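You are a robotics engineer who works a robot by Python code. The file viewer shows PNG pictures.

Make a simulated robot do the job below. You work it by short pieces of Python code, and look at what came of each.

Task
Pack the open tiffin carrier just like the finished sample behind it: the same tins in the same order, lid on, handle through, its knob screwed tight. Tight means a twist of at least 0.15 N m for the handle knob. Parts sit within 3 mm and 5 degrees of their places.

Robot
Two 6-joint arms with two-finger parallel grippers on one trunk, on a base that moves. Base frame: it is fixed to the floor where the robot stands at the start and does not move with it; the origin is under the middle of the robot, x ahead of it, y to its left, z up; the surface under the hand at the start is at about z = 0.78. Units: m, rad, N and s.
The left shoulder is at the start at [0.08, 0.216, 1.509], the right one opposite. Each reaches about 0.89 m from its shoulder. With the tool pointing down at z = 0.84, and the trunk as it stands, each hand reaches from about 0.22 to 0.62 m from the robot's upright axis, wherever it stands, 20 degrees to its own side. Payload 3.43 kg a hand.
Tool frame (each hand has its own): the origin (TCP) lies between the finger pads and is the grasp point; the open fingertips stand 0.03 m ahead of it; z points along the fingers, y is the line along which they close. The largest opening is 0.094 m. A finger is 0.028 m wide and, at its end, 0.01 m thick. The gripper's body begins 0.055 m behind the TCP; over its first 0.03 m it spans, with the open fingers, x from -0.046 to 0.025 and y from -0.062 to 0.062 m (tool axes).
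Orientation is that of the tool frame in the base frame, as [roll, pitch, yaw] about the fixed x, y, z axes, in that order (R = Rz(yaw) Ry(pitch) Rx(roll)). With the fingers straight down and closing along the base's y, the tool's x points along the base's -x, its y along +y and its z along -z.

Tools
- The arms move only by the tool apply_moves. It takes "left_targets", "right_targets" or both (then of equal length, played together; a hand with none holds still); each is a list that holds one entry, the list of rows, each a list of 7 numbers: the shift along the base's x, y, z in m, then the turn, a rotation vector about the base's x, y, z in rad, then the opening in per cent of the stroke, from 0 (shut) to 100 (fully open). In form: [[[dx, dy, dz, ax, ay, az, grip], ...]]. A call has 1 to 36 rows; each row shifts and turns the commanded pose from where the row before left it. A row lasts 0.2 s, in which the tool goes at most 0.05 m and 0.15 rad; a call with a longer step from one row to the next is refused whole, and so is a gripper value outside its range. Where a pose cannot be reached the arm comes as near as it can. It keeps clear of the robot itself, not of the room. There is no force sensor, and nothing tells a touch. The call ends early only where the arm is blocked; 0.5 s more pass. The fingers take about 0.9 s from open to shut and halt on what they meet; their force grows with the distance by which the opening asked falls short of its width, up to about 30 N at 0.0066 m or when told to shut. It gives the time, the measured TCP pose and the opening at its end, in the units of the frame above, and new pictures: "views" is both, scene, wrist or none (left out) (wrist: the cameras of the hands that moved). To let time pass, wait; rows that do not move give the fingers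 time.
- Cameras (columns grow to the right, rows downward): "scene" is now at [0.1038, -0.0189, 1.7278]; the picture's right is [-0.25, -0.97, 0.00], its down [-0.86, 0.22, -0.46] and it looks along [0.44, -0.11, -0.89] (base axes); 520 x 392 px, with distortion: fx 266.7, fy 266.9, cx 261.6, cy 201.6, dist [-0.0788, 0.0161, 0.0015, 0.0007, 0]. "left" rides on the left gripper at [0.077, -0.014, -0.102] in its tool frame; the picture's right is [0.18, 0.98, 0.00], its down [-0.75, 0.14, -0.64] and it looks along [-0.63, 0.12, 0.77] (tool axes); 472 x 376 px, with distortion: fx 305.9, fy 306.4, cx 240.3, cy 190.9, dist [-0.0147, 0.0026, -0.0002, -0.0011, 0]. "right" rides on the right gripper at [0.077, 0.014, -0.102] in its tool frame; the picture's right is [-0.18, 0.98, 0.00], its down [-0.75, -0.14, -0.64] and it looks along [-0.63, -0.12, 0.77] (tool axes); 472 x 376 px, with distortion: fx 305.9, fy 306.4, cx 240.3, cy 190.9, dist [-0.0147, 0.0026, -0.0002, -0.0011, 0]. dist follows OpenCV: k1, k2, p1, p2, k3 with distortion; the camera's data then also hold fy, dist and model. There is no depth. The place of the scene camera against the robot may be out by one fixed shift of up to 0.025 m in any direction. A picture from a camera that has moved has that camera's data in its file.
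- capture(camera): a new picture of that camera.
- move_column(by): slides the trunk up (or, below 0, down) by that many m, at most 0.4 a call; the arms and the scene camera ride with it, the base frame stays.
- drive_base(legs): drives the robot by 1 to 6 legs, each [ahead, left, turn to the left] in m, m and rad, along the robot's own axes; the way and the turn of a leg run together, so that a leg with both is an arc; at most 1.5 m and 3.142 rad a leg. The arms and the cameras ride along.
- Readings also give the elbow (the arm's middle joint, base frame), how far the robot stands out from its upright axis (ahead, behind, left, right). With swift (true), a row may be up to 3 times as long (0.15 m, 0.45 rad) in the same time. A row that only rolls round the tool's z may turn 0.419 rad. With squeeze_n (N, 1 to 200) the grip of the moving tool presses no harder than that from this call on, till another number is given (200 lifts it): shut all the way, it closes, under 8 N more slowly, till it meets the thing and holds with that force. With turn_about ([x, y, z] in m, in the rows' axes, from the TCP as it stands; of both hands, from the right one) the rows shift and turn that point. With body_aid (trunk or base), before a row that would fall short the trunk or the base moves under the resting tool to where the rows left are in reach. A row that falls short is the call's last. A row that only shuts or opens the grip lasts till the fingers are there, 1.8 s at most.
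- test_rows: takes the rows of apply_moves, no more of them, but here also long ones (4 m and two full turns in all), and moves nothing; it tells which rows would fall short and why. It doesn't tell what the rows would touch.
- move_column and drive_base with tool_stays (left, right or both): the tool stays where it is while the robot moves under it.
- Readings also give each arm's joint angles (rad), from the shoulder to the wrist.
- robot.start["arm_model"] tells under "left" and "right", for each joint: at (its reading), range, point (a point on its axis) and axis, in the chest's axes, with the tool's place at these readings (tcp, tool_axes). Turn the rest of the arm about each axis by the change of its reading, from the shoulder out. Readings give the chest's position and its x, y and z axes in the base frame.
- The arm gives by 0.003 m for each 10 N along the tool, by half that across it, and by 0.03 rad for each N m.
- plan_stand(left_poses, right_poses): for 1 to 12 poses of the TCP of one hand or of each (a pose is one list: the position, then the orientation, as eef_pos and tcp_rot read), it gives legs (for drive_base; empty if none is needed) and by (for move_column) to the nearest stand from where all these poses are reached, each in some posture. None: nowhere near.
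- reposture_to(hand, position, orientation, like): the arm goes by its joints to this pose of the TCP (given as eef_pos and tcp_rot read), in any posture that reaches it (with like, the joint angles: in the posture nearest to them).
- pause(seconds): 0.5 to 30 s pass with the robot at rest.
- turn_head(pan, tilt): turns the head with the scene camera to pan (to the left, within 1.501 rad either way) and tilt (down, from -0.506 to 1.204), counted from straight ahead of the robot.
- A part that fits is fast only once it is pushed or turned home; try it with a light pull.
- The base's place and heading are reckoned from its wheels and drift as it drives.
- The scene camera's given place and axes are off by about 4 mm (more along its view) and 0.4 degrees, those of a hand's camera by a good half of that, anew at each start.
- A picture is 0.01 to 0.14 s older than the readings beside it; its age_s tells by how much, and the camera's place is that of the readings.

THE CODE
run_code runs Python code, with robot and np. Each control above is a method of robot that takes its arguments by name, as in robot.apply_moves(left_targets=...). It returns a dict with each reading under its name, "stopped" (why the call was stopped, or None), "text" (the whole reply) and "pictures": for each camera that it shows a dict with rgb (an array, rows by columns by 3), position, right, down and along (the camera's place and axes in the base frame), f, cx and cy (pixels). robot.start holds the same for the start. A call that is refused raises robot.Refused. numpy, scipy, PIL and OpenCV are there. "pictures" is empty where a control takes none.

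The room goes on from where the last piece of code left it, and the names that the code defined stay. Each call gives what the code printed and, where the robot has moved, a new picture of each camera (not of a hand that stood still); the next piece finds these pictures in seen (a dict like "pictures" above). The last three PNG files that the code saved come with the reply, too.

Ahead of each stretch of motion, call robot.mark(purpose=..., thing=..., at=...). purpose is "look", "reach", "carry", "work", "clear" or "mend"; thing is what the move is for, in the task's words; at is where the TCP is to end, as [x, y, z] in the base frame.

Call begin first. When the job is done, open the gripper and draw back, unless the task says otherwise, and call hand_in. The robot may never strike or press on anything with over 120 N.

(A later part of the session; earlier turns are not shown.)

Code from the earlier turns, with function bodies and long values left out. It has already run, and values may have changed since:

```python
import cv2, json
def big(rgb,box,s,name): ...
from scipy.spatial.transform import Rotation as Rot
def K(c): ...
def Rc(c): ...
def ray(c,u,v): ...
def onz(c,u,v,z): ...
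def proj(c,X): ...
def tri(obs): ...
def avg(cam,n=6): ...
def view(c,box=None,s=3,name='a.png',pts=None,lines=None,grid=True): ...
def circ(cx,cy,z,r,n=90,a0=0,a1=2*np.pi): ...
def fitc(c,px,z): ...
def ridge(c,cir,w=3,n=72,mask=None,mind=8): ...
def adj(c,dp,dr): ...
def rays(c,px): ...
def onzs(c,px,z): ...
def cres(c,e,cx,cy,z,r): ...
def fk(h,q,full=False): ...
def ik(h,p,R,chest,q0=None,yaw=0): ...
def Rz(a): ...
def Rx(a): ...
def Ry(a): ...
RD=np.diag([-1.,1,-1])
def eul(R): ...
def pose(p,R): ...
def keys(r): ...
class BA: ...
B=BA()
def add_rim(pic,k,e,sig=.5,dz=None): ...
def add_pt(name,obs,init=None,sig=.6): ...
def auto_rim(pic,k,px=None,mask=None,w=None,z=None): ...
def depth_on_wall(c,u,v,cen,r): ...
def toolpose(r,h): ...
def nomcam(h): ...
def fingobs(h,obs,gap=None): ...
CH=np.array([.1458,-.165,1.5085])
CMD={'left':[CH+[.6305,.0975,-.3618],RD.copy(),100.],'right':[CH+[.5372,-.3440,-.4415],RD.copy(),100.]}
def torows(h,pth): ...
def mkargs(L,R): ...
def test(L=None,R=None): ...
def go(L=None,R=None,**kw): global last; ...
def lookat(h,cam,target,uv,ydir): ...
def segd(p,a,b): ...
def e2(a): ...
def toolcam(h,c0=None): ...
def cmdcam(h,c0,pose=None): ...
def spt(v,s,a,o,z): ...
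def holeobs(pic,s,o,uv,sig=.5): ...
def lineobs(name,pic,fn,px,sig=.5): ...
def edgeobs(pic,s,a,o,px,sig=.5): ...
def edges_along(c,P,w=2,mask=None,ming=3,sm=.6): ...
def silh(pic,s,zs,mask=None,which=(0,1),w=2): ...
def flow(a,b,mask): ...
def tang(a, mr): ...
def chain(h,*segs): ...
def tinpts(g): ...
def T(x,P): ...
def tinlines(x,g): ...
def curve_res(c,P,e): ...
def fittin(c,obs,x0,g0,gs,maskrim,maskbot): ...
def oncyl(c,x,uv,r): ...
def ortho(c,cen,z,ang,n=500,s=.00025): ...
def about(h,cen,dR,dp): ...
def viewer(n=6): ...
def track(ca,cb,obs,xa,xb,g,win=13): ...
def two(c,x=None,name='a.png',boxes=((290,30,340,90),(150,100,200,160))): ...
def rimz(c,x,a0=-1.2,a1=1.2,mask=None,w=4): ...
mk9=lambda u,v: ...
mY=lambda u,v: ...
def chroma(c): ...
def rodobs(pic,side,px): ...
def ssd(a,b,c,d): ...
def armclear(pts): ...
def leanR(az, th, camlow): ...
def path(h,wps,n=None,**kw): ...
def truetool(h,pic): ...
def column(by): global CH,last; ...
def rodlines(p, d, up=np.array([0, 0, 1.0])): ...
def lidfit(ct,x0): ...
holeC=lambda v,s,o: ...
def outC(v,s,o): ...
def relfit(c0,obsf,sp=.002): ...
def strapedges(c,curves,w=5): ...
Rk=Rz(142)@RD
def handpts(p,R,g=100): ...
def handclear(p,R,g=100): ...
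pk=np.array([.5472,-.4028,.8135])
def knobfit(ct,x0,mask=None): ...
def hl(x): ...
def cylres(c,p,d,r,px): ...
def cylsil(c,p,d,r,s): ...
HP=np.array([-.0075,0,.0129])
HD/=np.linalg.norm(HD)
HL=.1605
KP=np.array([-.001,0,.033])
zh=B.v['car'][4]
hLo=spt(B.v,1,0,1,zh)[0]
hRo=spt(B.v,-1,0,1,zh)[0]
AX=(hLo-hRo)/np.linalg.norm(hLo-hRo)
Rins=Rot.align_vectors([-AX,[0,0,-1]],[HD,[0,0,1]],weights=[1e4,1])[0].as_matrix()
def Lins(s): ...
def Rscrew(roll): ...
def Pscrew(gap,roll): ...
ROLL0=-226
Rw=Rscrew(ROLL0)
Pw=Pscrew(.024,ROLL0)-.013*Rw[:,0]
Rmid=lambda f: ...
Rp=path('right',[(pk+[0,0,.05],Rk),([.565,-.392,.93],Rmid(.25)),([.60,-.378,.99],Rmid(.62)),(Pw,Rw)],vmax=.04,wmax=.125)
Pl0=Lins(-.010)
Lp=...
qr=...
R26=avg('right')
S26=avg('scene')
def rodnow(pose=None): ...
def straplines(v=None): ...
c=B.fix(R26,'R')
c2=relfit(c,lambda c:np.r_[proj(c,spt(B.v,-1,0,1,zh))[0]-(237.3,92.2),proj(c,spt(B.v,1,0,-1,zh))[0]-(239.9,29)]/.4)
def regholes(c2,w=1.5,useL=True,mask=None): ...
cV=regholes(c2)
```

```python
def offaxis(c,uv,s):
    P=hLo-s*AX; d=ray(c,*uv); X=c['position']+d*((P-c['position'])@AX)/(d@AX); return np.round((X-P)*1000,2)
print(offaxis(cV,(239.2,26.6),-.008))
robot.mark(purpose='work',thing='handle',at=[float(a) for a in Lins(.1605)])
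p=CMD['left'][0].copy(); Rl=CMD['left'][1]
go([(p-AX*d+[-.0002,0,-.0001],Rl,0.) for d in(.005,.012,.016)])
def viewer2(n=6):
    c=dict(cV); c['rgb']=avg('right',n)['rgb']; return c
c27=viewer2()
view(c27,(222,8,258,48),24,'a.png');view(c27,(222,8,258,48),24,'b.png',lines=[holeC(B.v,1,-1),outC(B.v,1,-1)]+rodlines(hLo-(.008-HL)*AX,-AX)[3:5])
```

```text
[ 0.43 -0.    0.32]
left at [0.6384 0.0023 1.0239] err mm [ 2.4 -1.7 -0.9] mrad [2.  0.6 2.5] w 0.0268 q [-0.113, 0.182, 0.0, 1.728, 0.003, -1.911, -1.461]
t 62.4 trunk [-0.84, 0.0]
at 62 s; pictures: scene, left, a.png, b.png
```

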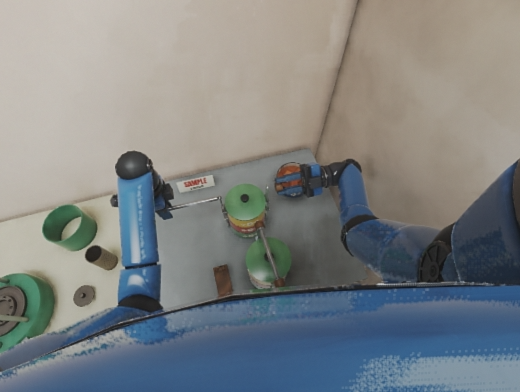

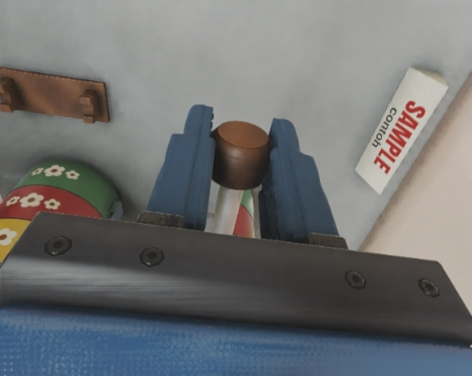

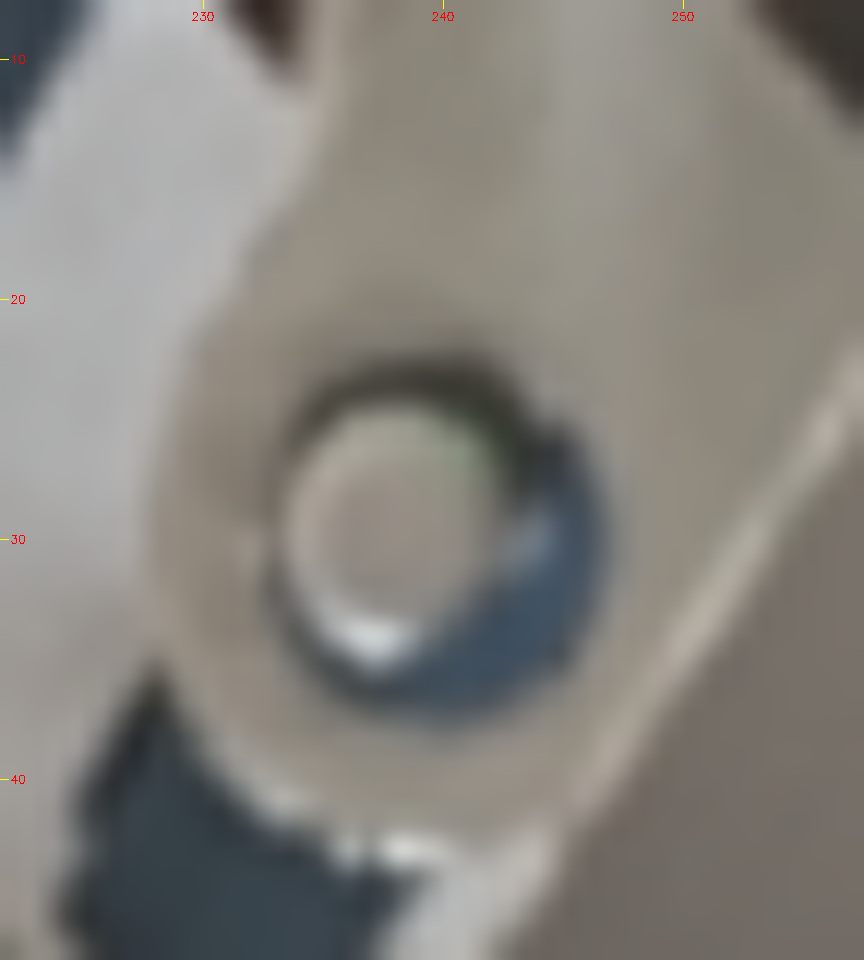

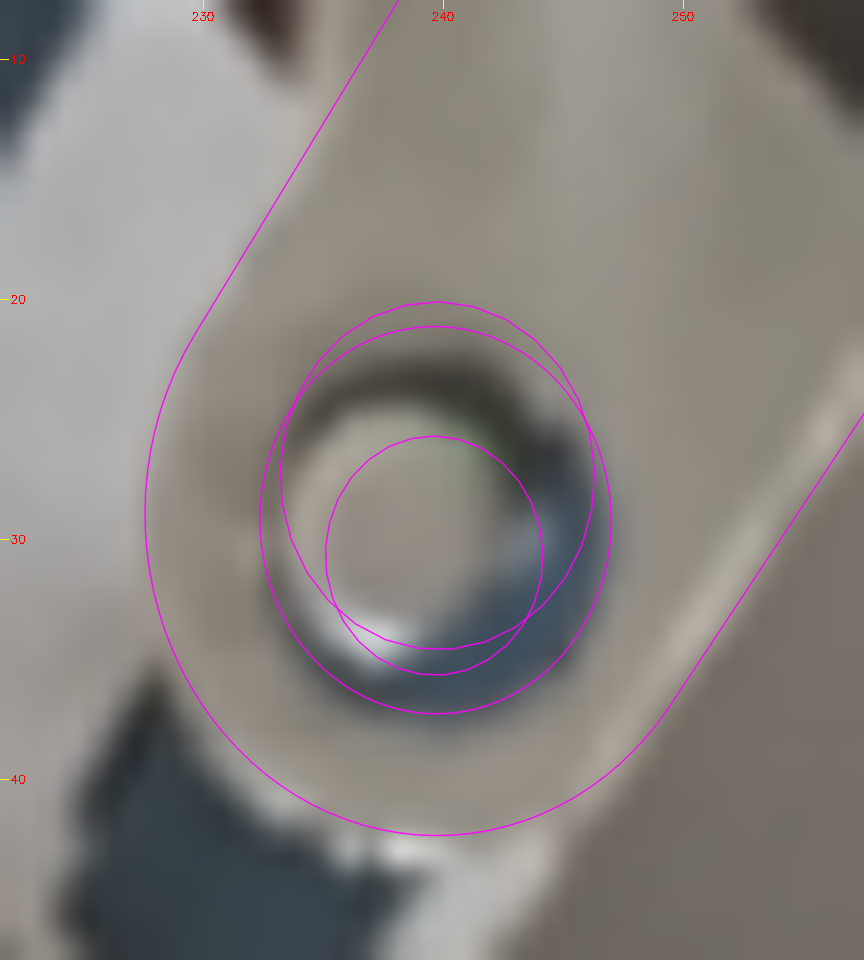

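```python
mb=np.zeros((376,472),np.uint8); mb[10:190,345:465]=255
a,b=flow(cV,c27,mb); print('sample/background shift',np.median(b-a,0),np.std(b-a,0))
cV=regholes(c27,useL=False)
print(proj(cV,spt(B.v,1,0,-1,zh)),offaxis(cV,(237.8,29.7),.008))
view(cV,(222,8,258,48),24,'b.png',lines=[holeC(B.v,1,-1),outC(B.v,1,-1)]+rodlines(hLo-(.008-HL)*AX,-AX)[4:5])
```

```text
sample/background shift [-0.2998  0.3789] [0.1733 0.2114]
relfit [-0.0002  0.002   0.0002 -0.0001  0.0001 -0.    ] 4.3
[[239.5336  29.4304]] [ 1.68 -0.02  0.19]
at 62 s; pictures: b.png
```

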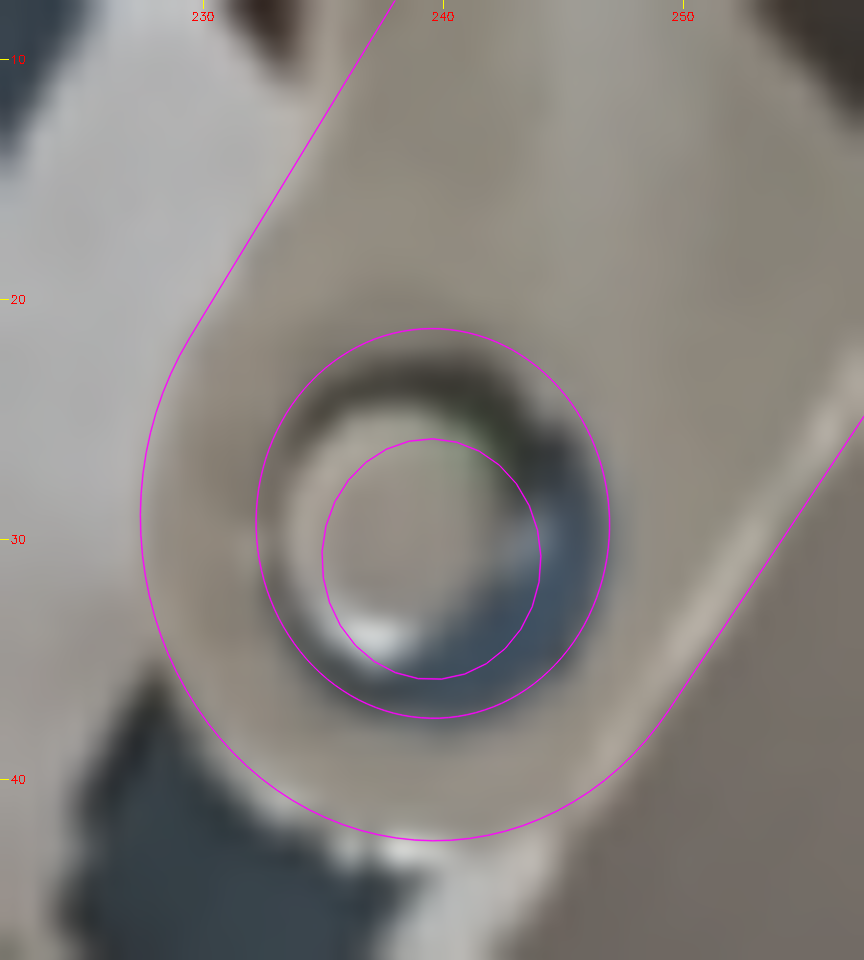

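```python
p=CMD['left'][0]+[-.0019,0,0]
go([(p-AX*d,Rl,0.) for d in(.001,.003,.007,.012)])
c28=viewer2()
a,b=flow(cV,c28,mb); print('background shift',np.median(b-a,0))
cV=regholes(c28,useL=False)
view(cV,(222,8,258,48),24,'a.png');view(cV,(222,8,258,48),24,'b.png',lines=[holeC(B.v,1,-1),outC(B.v,1,-1)]+rodlines(hLo-(.020-HL)*AX,-AX)[3:5])
```

```text
left at [ 0.6339 -0.0082  1.0252] err mm [-0.1 -0.2  0.4] mrad [3.  3.6 4.5] w 0.0268 q [-0.143, 0.18, 0.0, 1.733, 0.002, -1.915, -1.429]
t 63.7 trunk [-0.84, 0.0]
background shift [0.034 0.001]
relfit [-0.0001  0.0008  0.0003 -0.0001  0.0002 -0.    ] 3.9
at 64 s; pictures: scene, left, a.png, b.png
```

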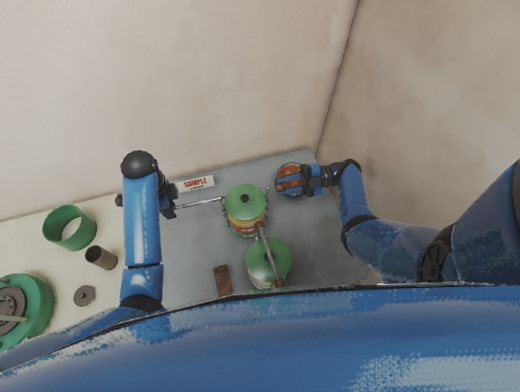

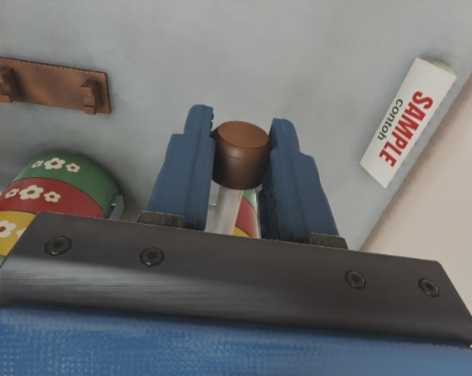

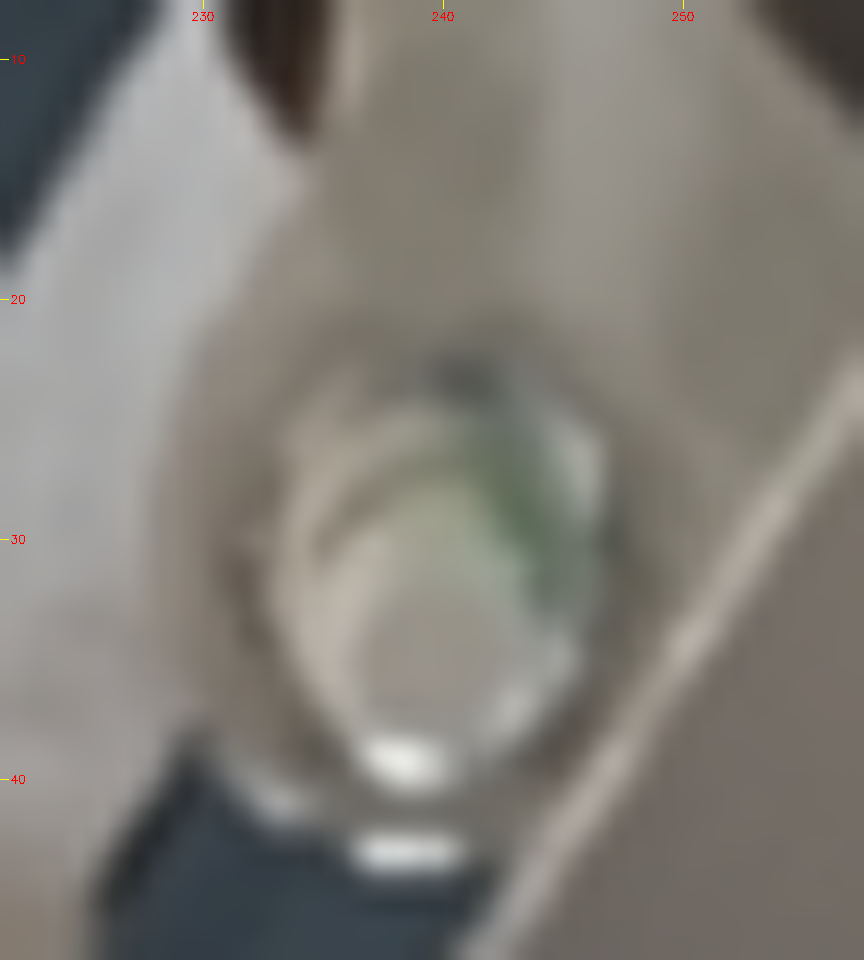

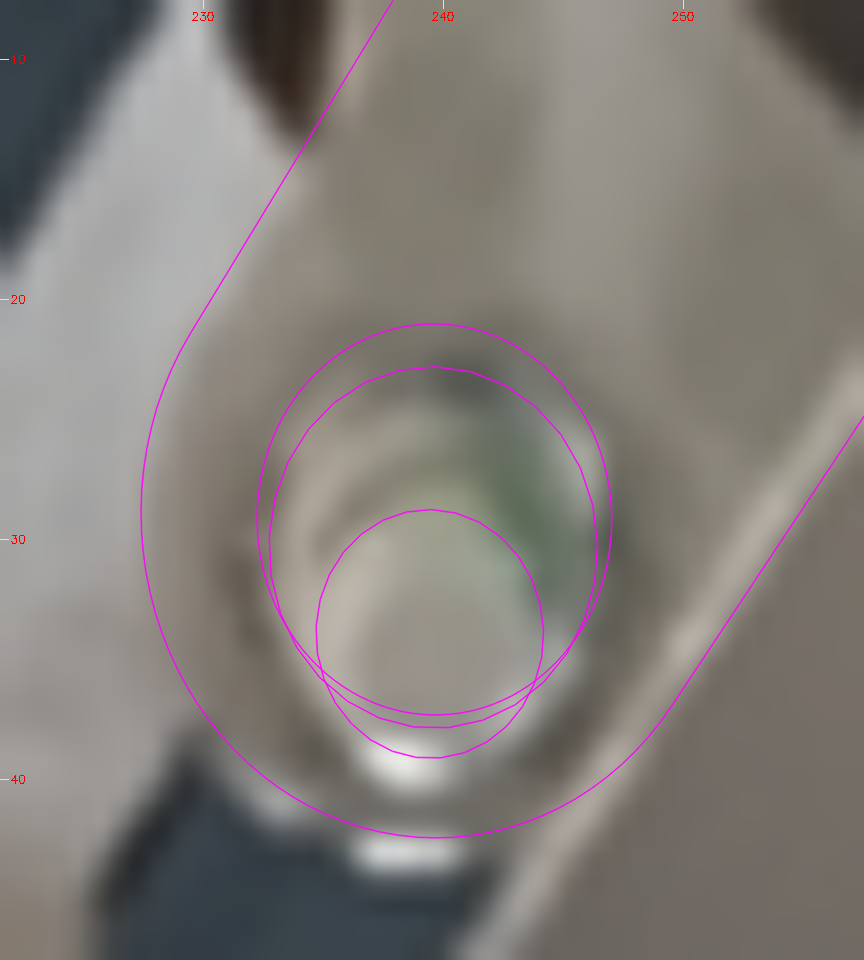

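```python
def reg2(c,ptL=None,w=1.5,mask=None):
    c2=c
    for it in range(2):
        eR=edges_along(c2,holeC(B.v,-1,1)[::4],w=w,mask=mask)
        eO=np.vstack([edges_along(c2,spt(B.v,-1,a*B.v['car'][3],1,np.linspace(.97,1.005,8)),w=w) for a in(1,-1)])
        c2=relfit(c,lambda c:np.r_[curve_res(c,holeC(B.v,-1,1),eR)/.6,curve_res(c,outC(B.v,-1,1),eO)/1.5,[] if ptL is None else (proj(c,spt(B.v,1,0,-1,zh))[0]-ptL)/.2])
    return c2
cV=reg2(c27,(239.7,30.0)); cV['rgb']=c28['rgb']; print(cV['position'],offaxis(cV,(239.7,35),.019))
t1=about('left',hLo,Rot.from_rotvec([-.002,0,-.003]).as_matrix(),-AX*.06)
go(path('left',[t1],n=5)); Rl=CMD['left'][1]
c29=viewer2(); S29=avg('scene')
ms=np.zeros((376,472),np.uint8); ms[75:112,215:255]=255
def shift(a,b,box):
    x0,y0,x1,y1=box; ga,gb=[cv2.cvtColor(x['rgb'],cv2.COLOR_RGB2GRAY).astype(np.float32) for x in(a,b)]
    W=np.float32([[1,0,x0],[0,1,y0]]); _,W=cv2.findTransformECC(ga[y0:y1,x0:x1],gb,W,cv2.MOTION_TRANSLATION,(3,50,1e-5),None,3); return np.round(W[:,2]-[x0,y0],2)
print('carrier',shift(cV,c29,(290,0,375,45)),'sample',shift(cV,c29,(335,120,385,172)))
view(c29,(200,0,290,120),9,'a.png',lines=[holeC(B.v,1,-1),outC(B.v,1,-1),holeC(B.v,-1,1),outC(B.v,-1,1)])
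view(S29,(170,170,290,230),9,'b.png')
```

```text
relfit [-0.0003  0.0012  0.0001 -0.0008  0.0001 -0.0013] 5.3
relfit [-0.0002  0.0011  0.     -0.0007  0.0001 -0.0012] 4.7
[ 0.6646 -0.4631  0.9592] [-0.54  0.01  0.43]
left at [ 0.6356 -0.0692  1.0256] err mm [ 1.8 -1.2  1.1] mrad [2.  3.6 2.5] w 0.0268 q [-0.283, 0.215, 0.0, 1.686, 0.007, -1.902, -1.293]
t 65.5 trunk [-0.84, 0.0]
carrier [0.11 0.16] sample [-0.24  0.18]
at 66 s; pictures: scene, left, a.png, b.png
```

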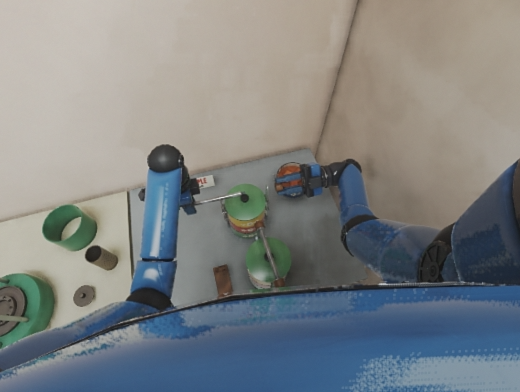

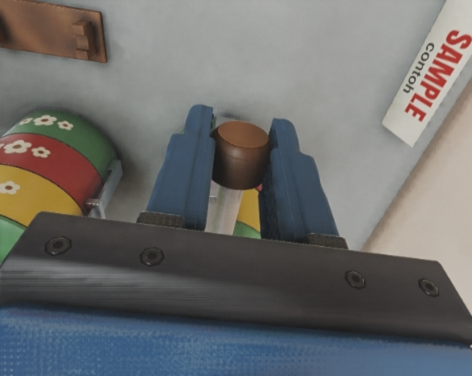

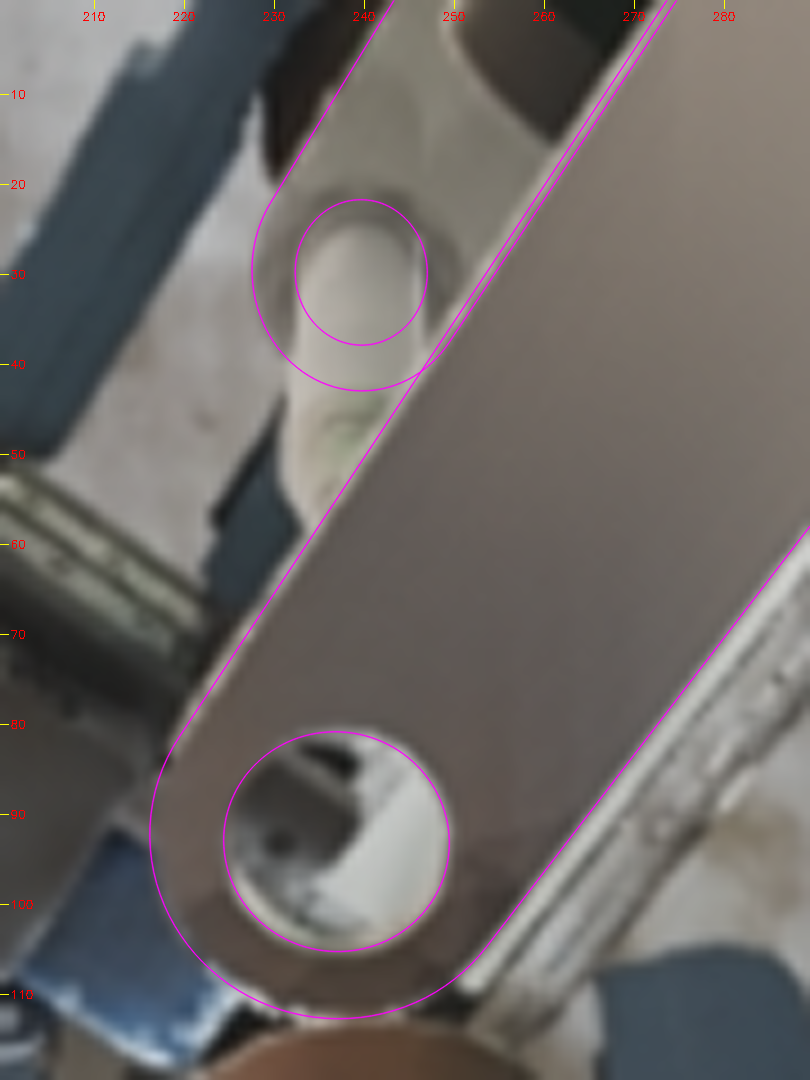

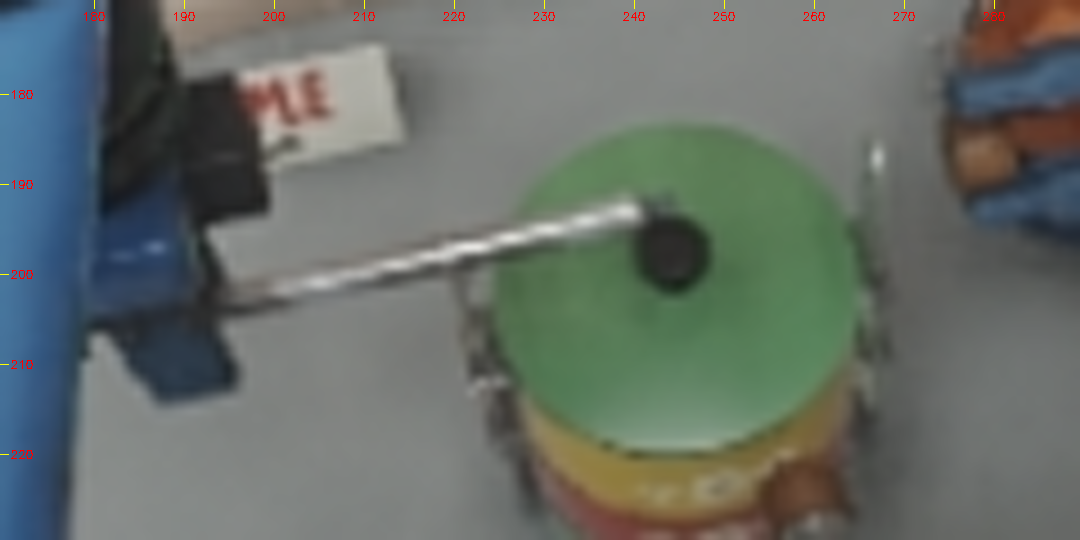

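```python
p=CMD['left'][0].copy()
go(path('left',[(p-AX*.061+[-.0004,0,-.0004],None)],n=5))
c30=viewer2()
print('carrier',shift(cV,c30,(290,0,375,45)),'sample',shift(cV,c30,(335,120,385,172)))
view(c30,(212,68,262,116),18,'a.png');view(c30,(212,68,262,116),18,'b.png',lines=[holeC(B.v,-1,1),holeC(B.v,-1,-1),outC(B.v,-1,1)]+rodlines(hLo-(.141-HL)*AX,-AX)[3:5])
```

```text
left at [ 0.6346 -0.1287  1.0233] err mm [ 1.8  0.3 -0.8] mrad [-1.   3.6  3.5] w 0.0268 q [-0.414, 0.267, 0.0, 1.614, 0.007, -1.88, -1.162]
t 66.9 trunk [-0.84, 0.0]
carrier [0.21 0.59] sample [-0.33  0.66]
at 67 s; pictures: scene, left, a.png, b.png
```

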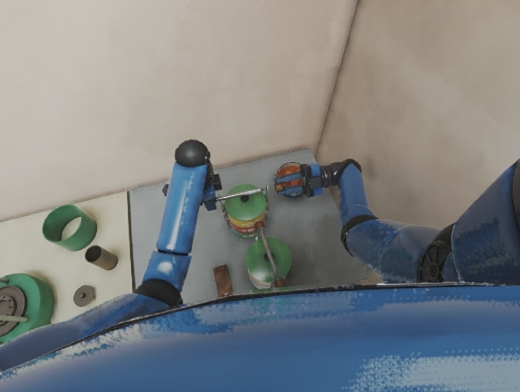

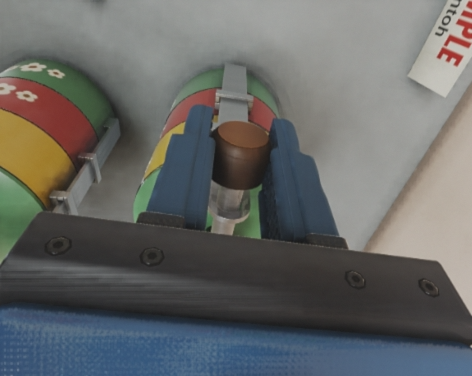

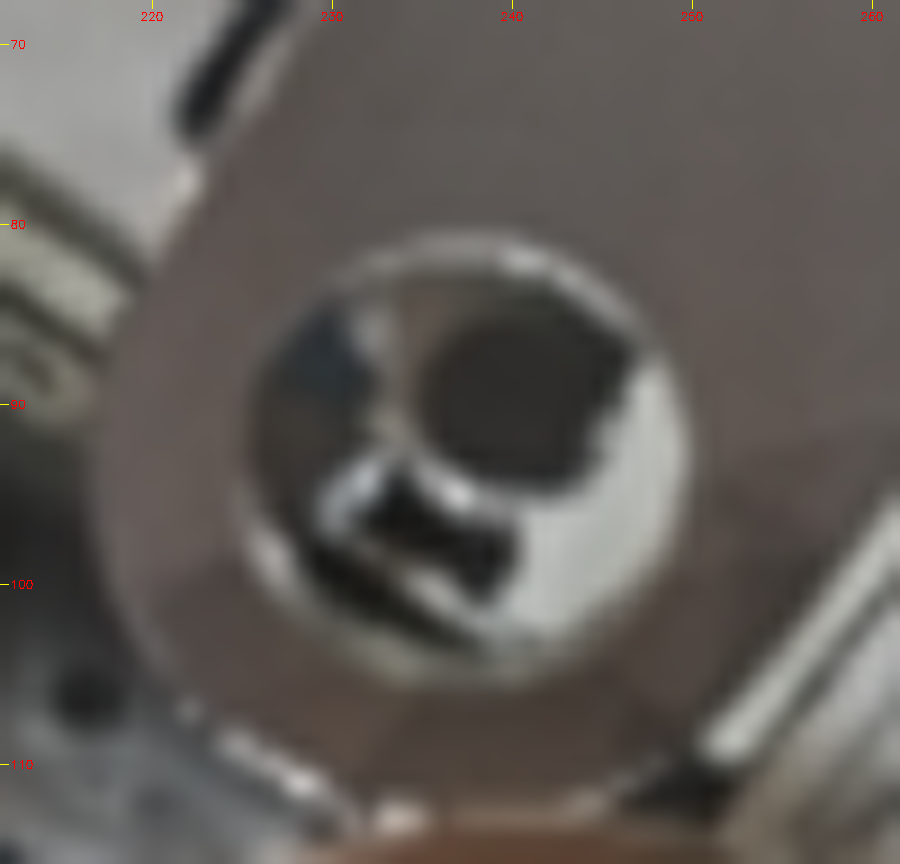

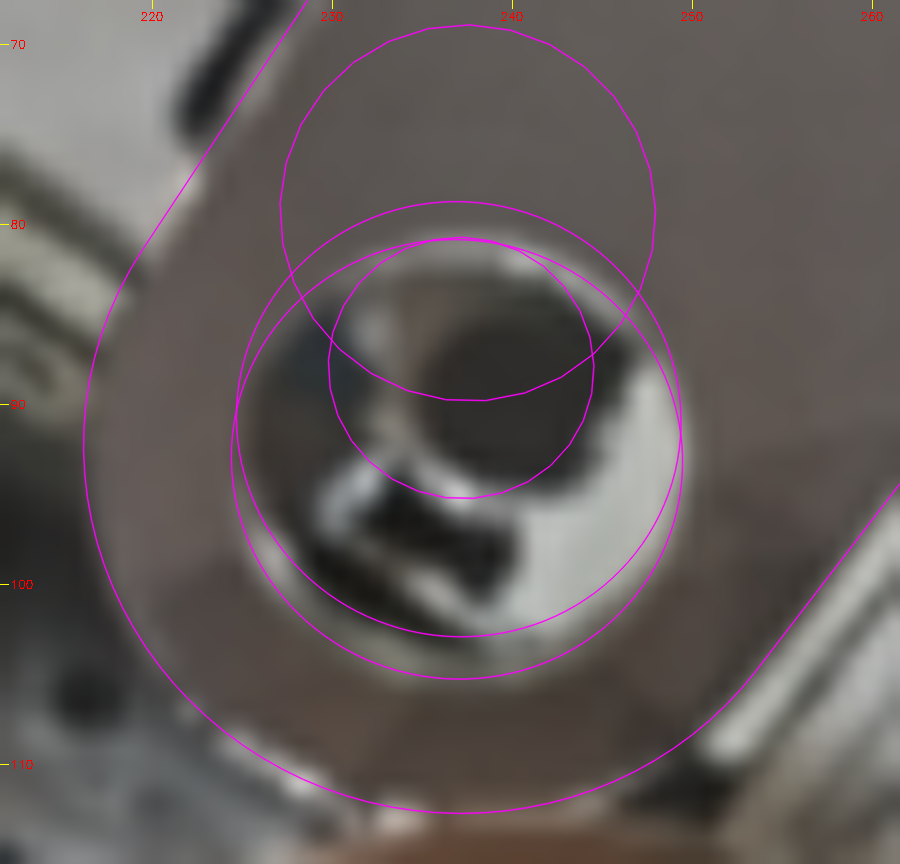

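```python
cV=reg2(c30); o=offaxis(cV,(239.7,89.3),.140); print(o)
def swing(o,L):
    return Rot.from_rotvec(np.cross(-AX,-o/1000)/L).as_matrix()
t1=about('left',hLo,swing(o,.14),-AX*.002)
go([t1]+[(t1[0]-AX*d,t1[1],0.) for d in(.007,.012)]); Rl=CMD['left'][1]
c31=viewer2(); L31=avg('left')
print('carrier',shift(cV,c31,(290,0,375,45)),'sample',shift(cV,c31,(335,120,385,172)))
view(c31,(212,68,262,116),18,'a.png',lines=[holeC(B.v,-1,1),outC(B.v,-1,1)]+rodlines(hLo-(.154-HL)*AX,-AX)[4:5])
view(cmdcam('left',L31),(190,150,290,250),9,'b.png')
```

```text
relfit [ 0.0006 -0.0021 -0.0009  0.      0.0002  0.    ] 14.7
relfit [ 0.0009 -0.0027 -0.0013  0.     -0.0001  0.    ] 10.4
[-1.52  0.02 -0.15]
left at [ 0.6341 -0.1448  1.0246] err mm [ 1.8 -1.8  0.6] mrad [1.1 2.6 1.6] w 0.0268 q [-0.443, 0.283, 0.0, 1.593, 0.007, -1.874, -1.126]
t 67.7 trunk [-0.84, 0.0]
carrier [-0.85 -1.36] sample [-0.09 -0.2 ]
at 68 s; pictures: scene, left, a.png, b.png
```

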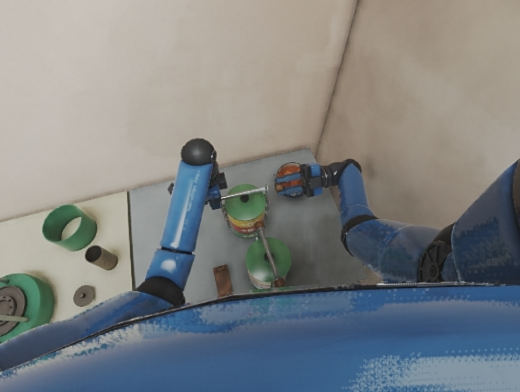

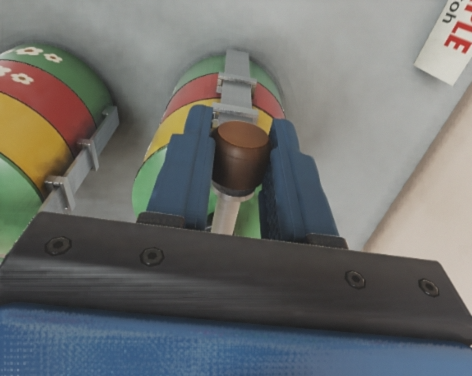

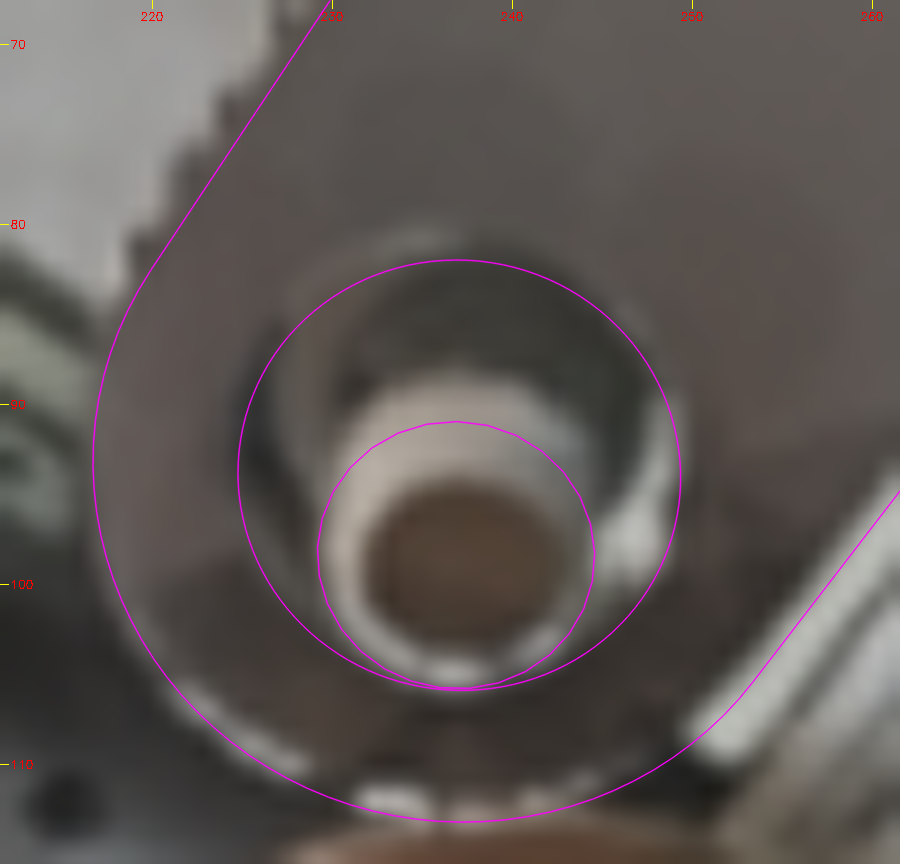

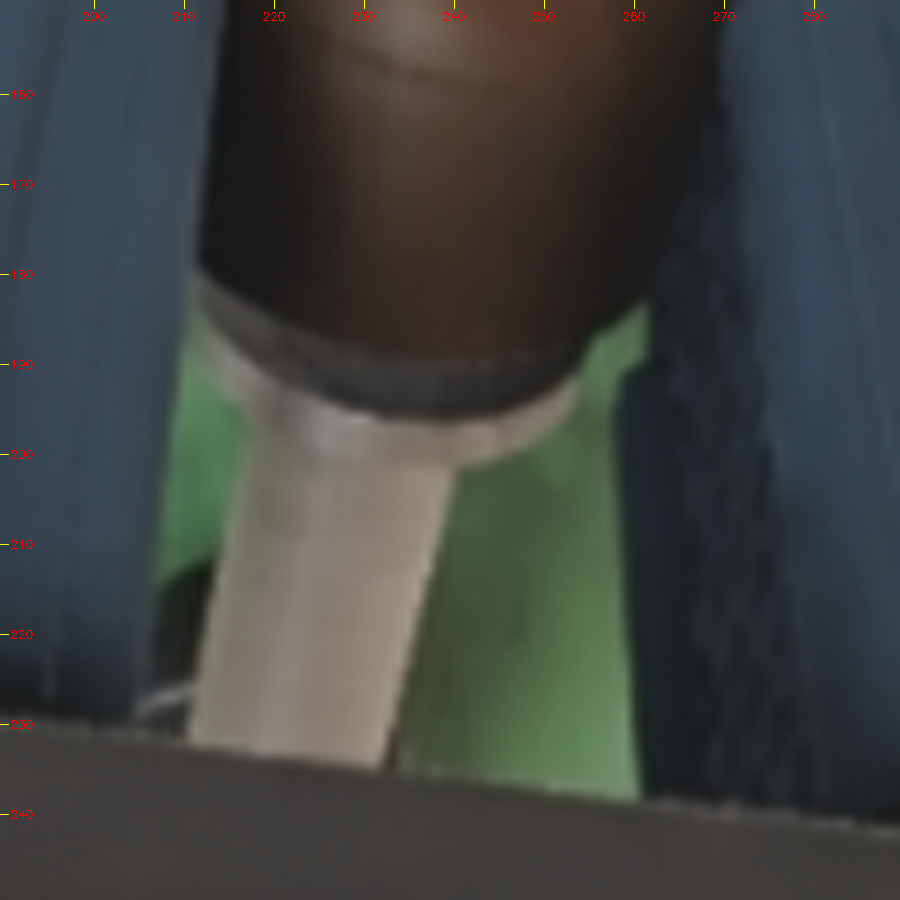

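```python
tl=toolcam('left',L31)
def arcv(g,r):
    t=np.linspace(0,2*np.pi,200); P=np.c_[np.full(200,HP[0]-g),r*np.cos(t),HP[2]+r*np.sin(t)]; return proj(tl,P)[:,1].max()
print('head',arcv(0,.0137),[(g,round(arcv(g,.0108),1)) for g in(0,.002,.004,.005,.006,.007,.008,.009,.01,.011)])
def colprof(c,u,v0,v1): return np.round(c['rgb'][v0:v1,u-2:u+3].mean((1,2))).astype(int)
print(list(zip(range(184,205),colprof(L31,238,184,205))))
```

```text
head 189.48266962347478 [(0, np.float64(185.2)), (0.002, np.float64(188.6)), (0.004, np.float64(191.9)), (0.005, np.float64(193.6)), (0.006, np.float64(195.2)), (0.007, np.float64(196.9)), (0.008, np.float64(198.5)), (0.009, np.float64(200.1)), (0.01, np.float64(201.6)), (0.011, np.float64(203.2))]
[(184, np.int64(45)), (185, np.int64(45)), (186, np.int64(45)), (187, np.int64(45)), (188, np.int64(45)), (189, np.int64(47)), (190, np.int64(54)), (191, np.int64(53)), (192, np.int64(51)), (193, np.int64(50)), (194, np.int64(47)), (195, np.int64(45)), (196, np.int64(60)), (197, np.int64(97)), (198, np.int64(111)), (199, np.int64(113)), (200, np.int64(114)), (201, np.int64(118)), (202, np.int64(126)), (203, np.int64(128)), (204, np.int64(127))]
at 68 s; pictures: none, as the robot has not moved
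```

```python
p=CMD['left'][0].copy()
go([(p-AX*d,Rl,0.) for d in(.002,.0045,.0066)])
c32=viewer2(); L32=avg('left'); S32=avg('scene')
print('carrier',shift(cV,c32,(320,0,375,45)),'sample',shift(cV,c32,(335,120,385,172)))
view(c32,(205,68,272,130),14,'a.png',lines=[holeC(B.v,-1,1),outC(B.v,-1,1)]+rodlines(hLo,-AX)[3:5])
view(L32,(190,150,290,250),9,'b.png'); view(S32,(200,170,300,240),10,'c.png')
```

```text
left at [ 0.633  -0.1497  1.0232] err mm [ 0.8 -0.1 -0.8] mrad [3.1 2.6 3.6] w 0.0268 q [-0.456, 0.29, 0.0, 1.581, 0.005, -1.871, -1.112]
t 68.6 trunk [-0.84, 0.0]
carrier [-0.54 -1.32] sample [ 0.01 -0.12]
at 69 s; pictures: scene, left, a.png, b.png, c.png
```

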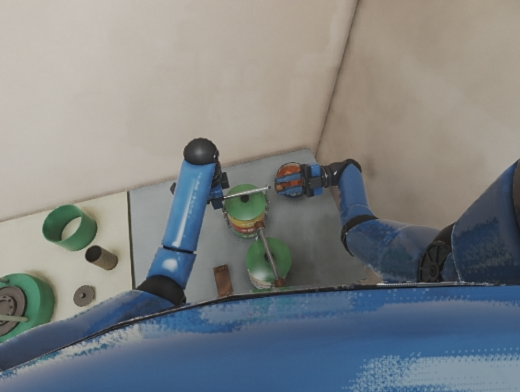

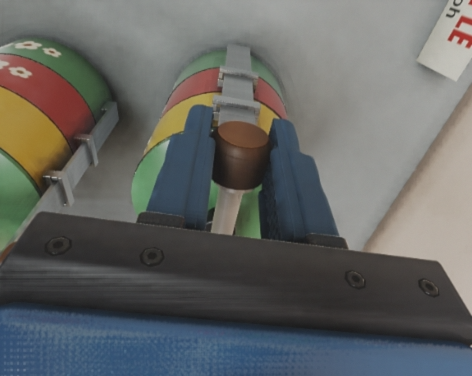

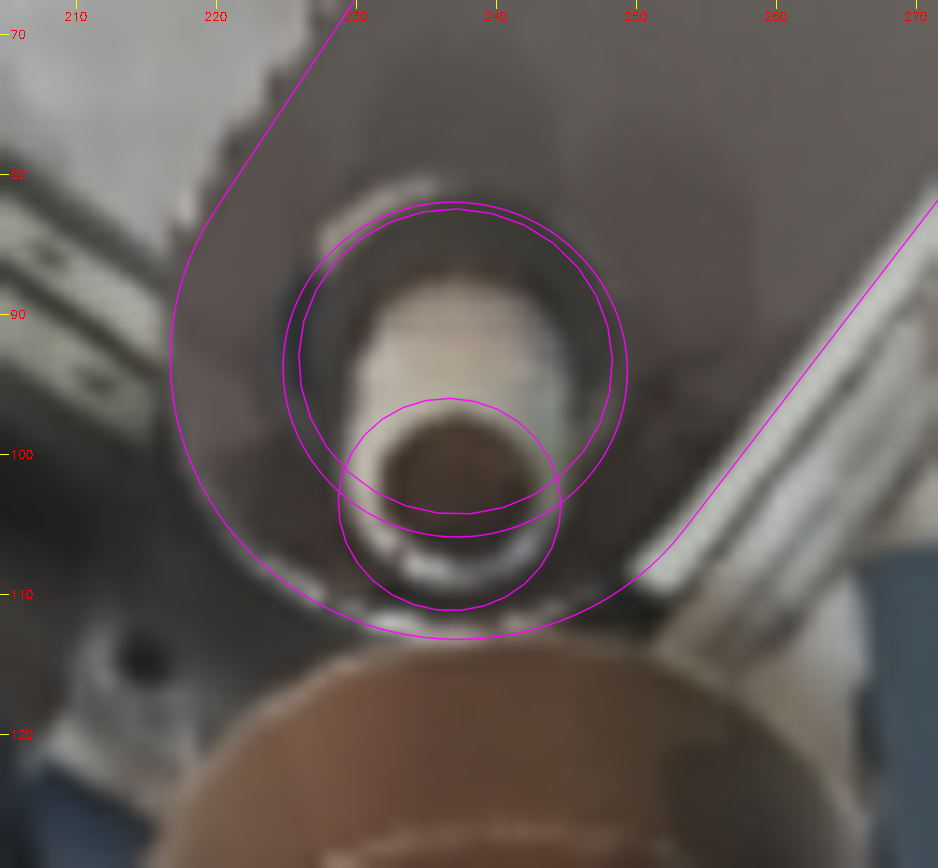

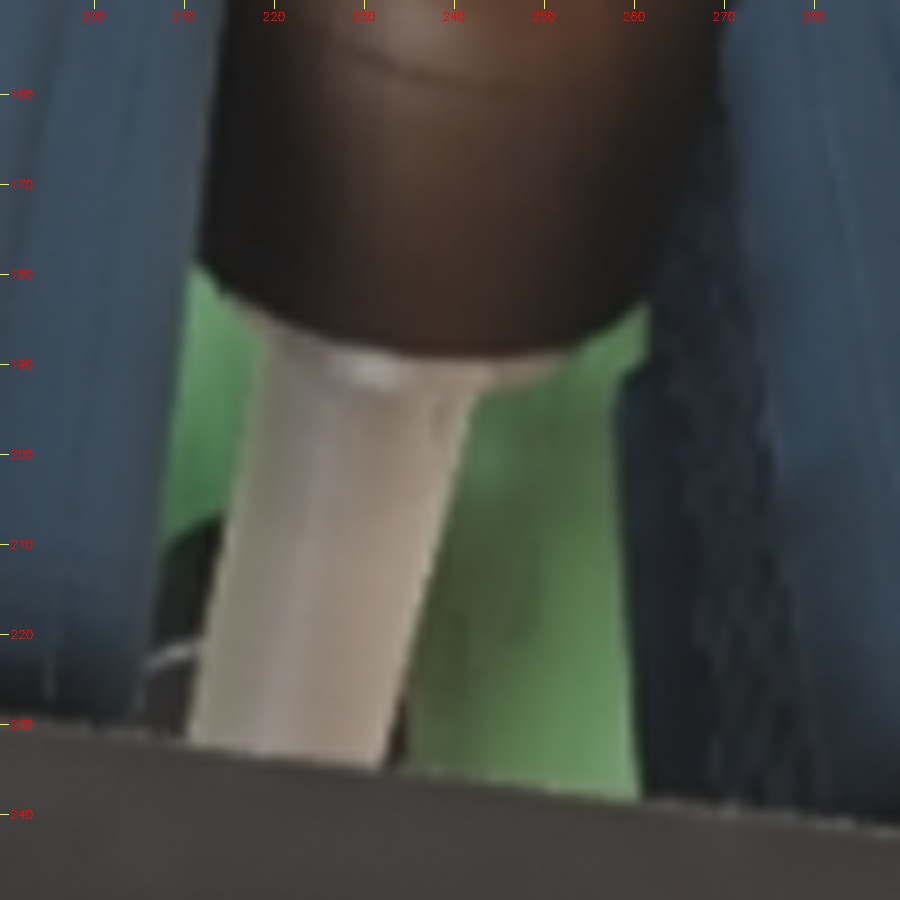

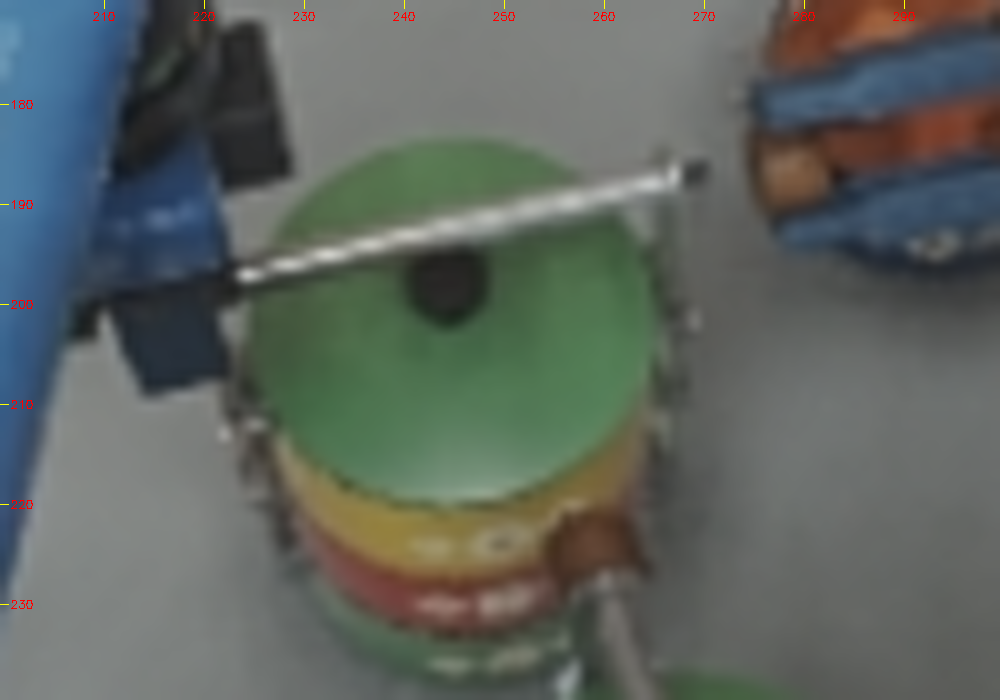

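```python
R32=avg('right'); tr=toolcam('right',R32); pm,Rm=toolpose(last,'right'); print(pm,last['right_joint angles'],np.round(Rot.from_matrix(Rm@CMD['right'][1].T).as_rotvec()*1000,1))
cW=B.fix(R32,'R')
def strapfit(c,w=2.5,mask=None,ptip=None,s=.159):
    c2=c
    for it in range(3):
        eO=np.vstack([edges_along(c2,spt(B.v,-1,a*B.v['car'][3],1,np.linspace(.962,1.008,12)),w=(5,2,1.5)[it],mask=mask) for a in(1,-1)])
        c2=relfit(c,lambda c:np.r_[curve_res(c,outC(B.v,-1,1),eO)/1.,[] if ptip is None else (proj(c,hLo-s*AX)[0]-ptip)/.4])
    return c2
c2=strapfit(cW,ptip=np.array([237.3,101.7]))
t=toolcam('right'); R_=Rc(c2)@Rc(t).T; p_=c2['position']-R_@t['position']
print('true tool',p_,'cmd',CMD['right'][0],'face',p_+R_@KP,'gap',(hRo-(p_+R_@KP))@AX,'axis',R_[:,2])
view(c2,(200,0,340,135),7,'a.png',lines=[holeC(B.v,-1,1),outC(B.v,-1,1),outC(B.v,-1,-1)]+rodlines(hLo+.0015*AX,-AX)[4:5])
view(tr,(200,95,285,190),10,'b.png',lines=[circ(KP[0],KP[1],KP[2],.0137),circ(KP[0],KP[1],KP[2]-.0205,.0106)])
```

```text
[ 0.6243 -0.3616  1.0212] [0.442, 0.351, 0.0, 0.817, 1.391, -1.96, -2.808] [-2.2  4.1 -7.5]
relfit [-0.0016  0.0018  0.0014  0.0001  0.0001  0.0003] 12.0
relfit [-0.0017  0.0014  0.0013 -0.0001  0.0008  0.0003] 8.1
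relfit [-0.0015  0.0007  0.001  -0.0001  0.0006  0.0003] 5.8
true tool [ 0.6228 -0.3609  1.0219] cmd [ 0.6238 -0.3638  1.0203] face [ 0.6227 -0.3279  1.0224] gap 0.021084216720227283 axis [ 0.0173  0.9999 -0.0042]
at 69 s; pictures: a.png, b.png
```

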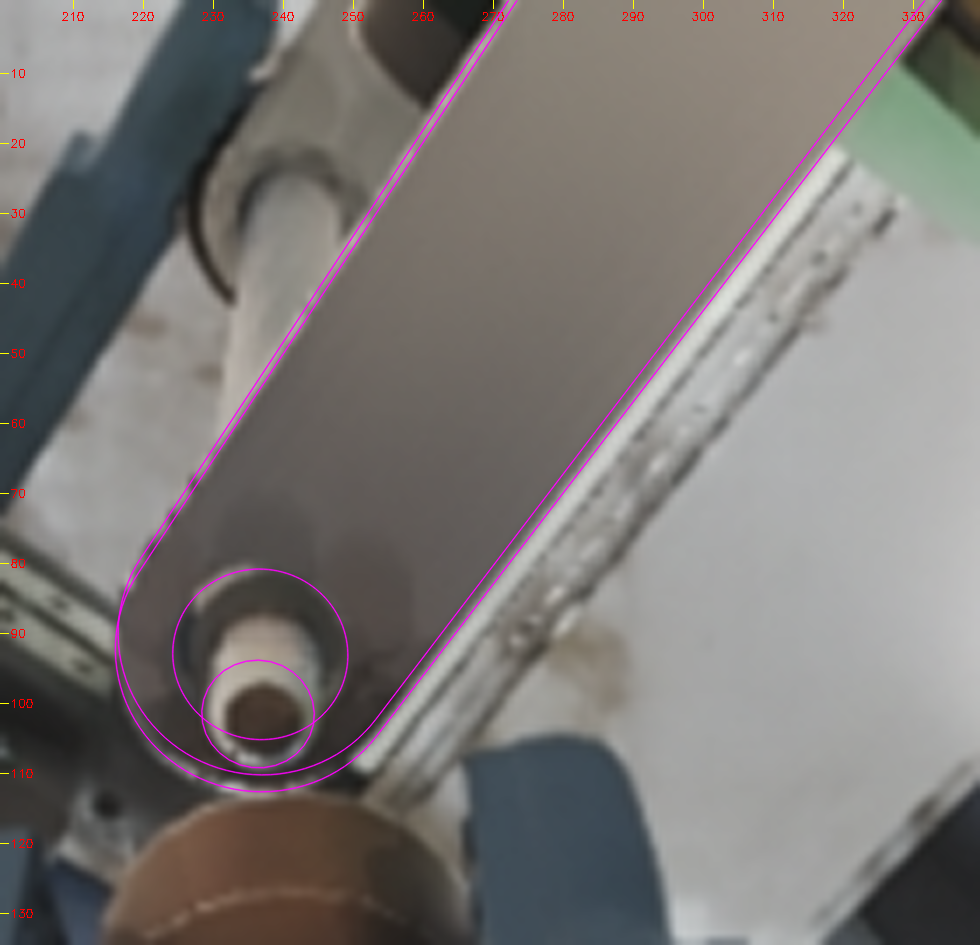

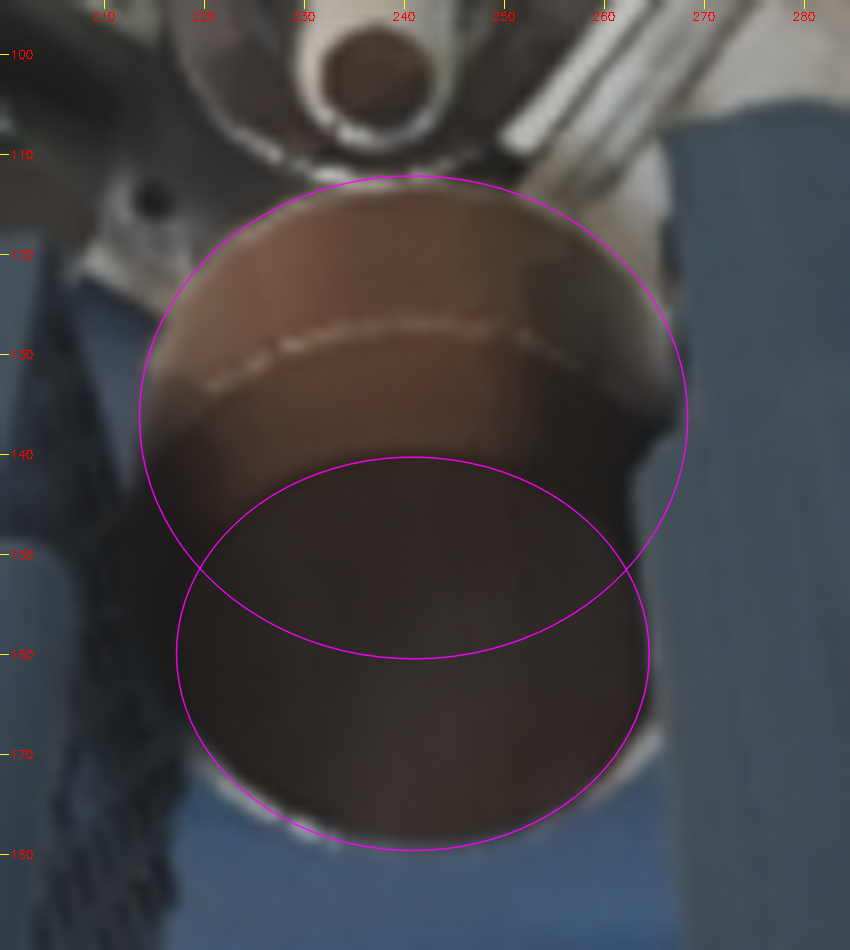

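```python
KP=np.array([-.001,0,.032])
face=p_+R_@KP; want=hRo-.014*AX
fc=CMD['right'][0]+CMD['right'][1]@KP
tR=about('right',fc,Rot.from_rotvec([.003,0,.005]).as_matrix(),want-face)
robot.mark(purpose='carry',thing='handle knob',at=[float(a) for a in tR[0]])
pl=CMD['left'][0]-AX*.0017
Rp=path('right',[tR],n=3)
go([(pl,Rl,0.)],Rp)
R33=avg('right');L33=avg('left');S33=avg('scene')
c2=strapfit(B.fix(R33,'R'),mask=lambda u,v:v<100)
R_=Rc(c2)@Rc(t).T; p_=c2['position']-R_@t['position']
print('true tool',p_,'cmd',CMD['right'][0],'face-hole mm',(p_+R_@KP-hRo)*1000,'axis',R_[:,2])
view(c2,(200,0,350,170),6,'a.png',lines=[holeC(B.v,-1,1),outC(B.v,-1,1),holeC(B.v,1,-1),outC(B.v,1,-1)]+rodlines(hLo,-AX)[4:5])
view(L33,(190,150,290,250),9,'b.png'); view(S33,(245,165,305,210),16,'c.png')
```

```text
left at [ 0.6341 -0.1514  1.0244] err mm [ 1.9 -0.1  0.4] mrad [3.1 2.6 3.6] w 0.0268 q [-0.459, 0.291, 0.0, 1.578, 0.003, -1.871, -1.108]
right at [ 0.6358 -0.3546  1.0098] err mm [ 1.7  1.3 -0. ] mrad [ 2.6  0.  -4.1] w 0.027 q [0.414, 0.429, 0.0, 0.641, 1.372, -1.927, -2.908]
t 69.9 trunk [-0.84, 0.0]
Traceback (most recent call last):
  File "code78", line 11, in <module>
    c2=strapfit(B.fix(R33,'R'),mask=lambda u,v:v<100)
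  File "code77", line 7, in strapfit
    eO=np.vstack([edges_along(c2,spt(B.v,-1,a*B.v['car'][3],1,np.linspace(.962,1.008,12)),w=(5,2,1.5)[it],mask=mask) for a in(1,-1)])
ValueError: all the input array dimensions except for the concatenation axis must match exactly, but along dimension 1, the array at index 0 has size 0 and the array at index 1 has size 2
at 70 s; pictures: scene, right
```

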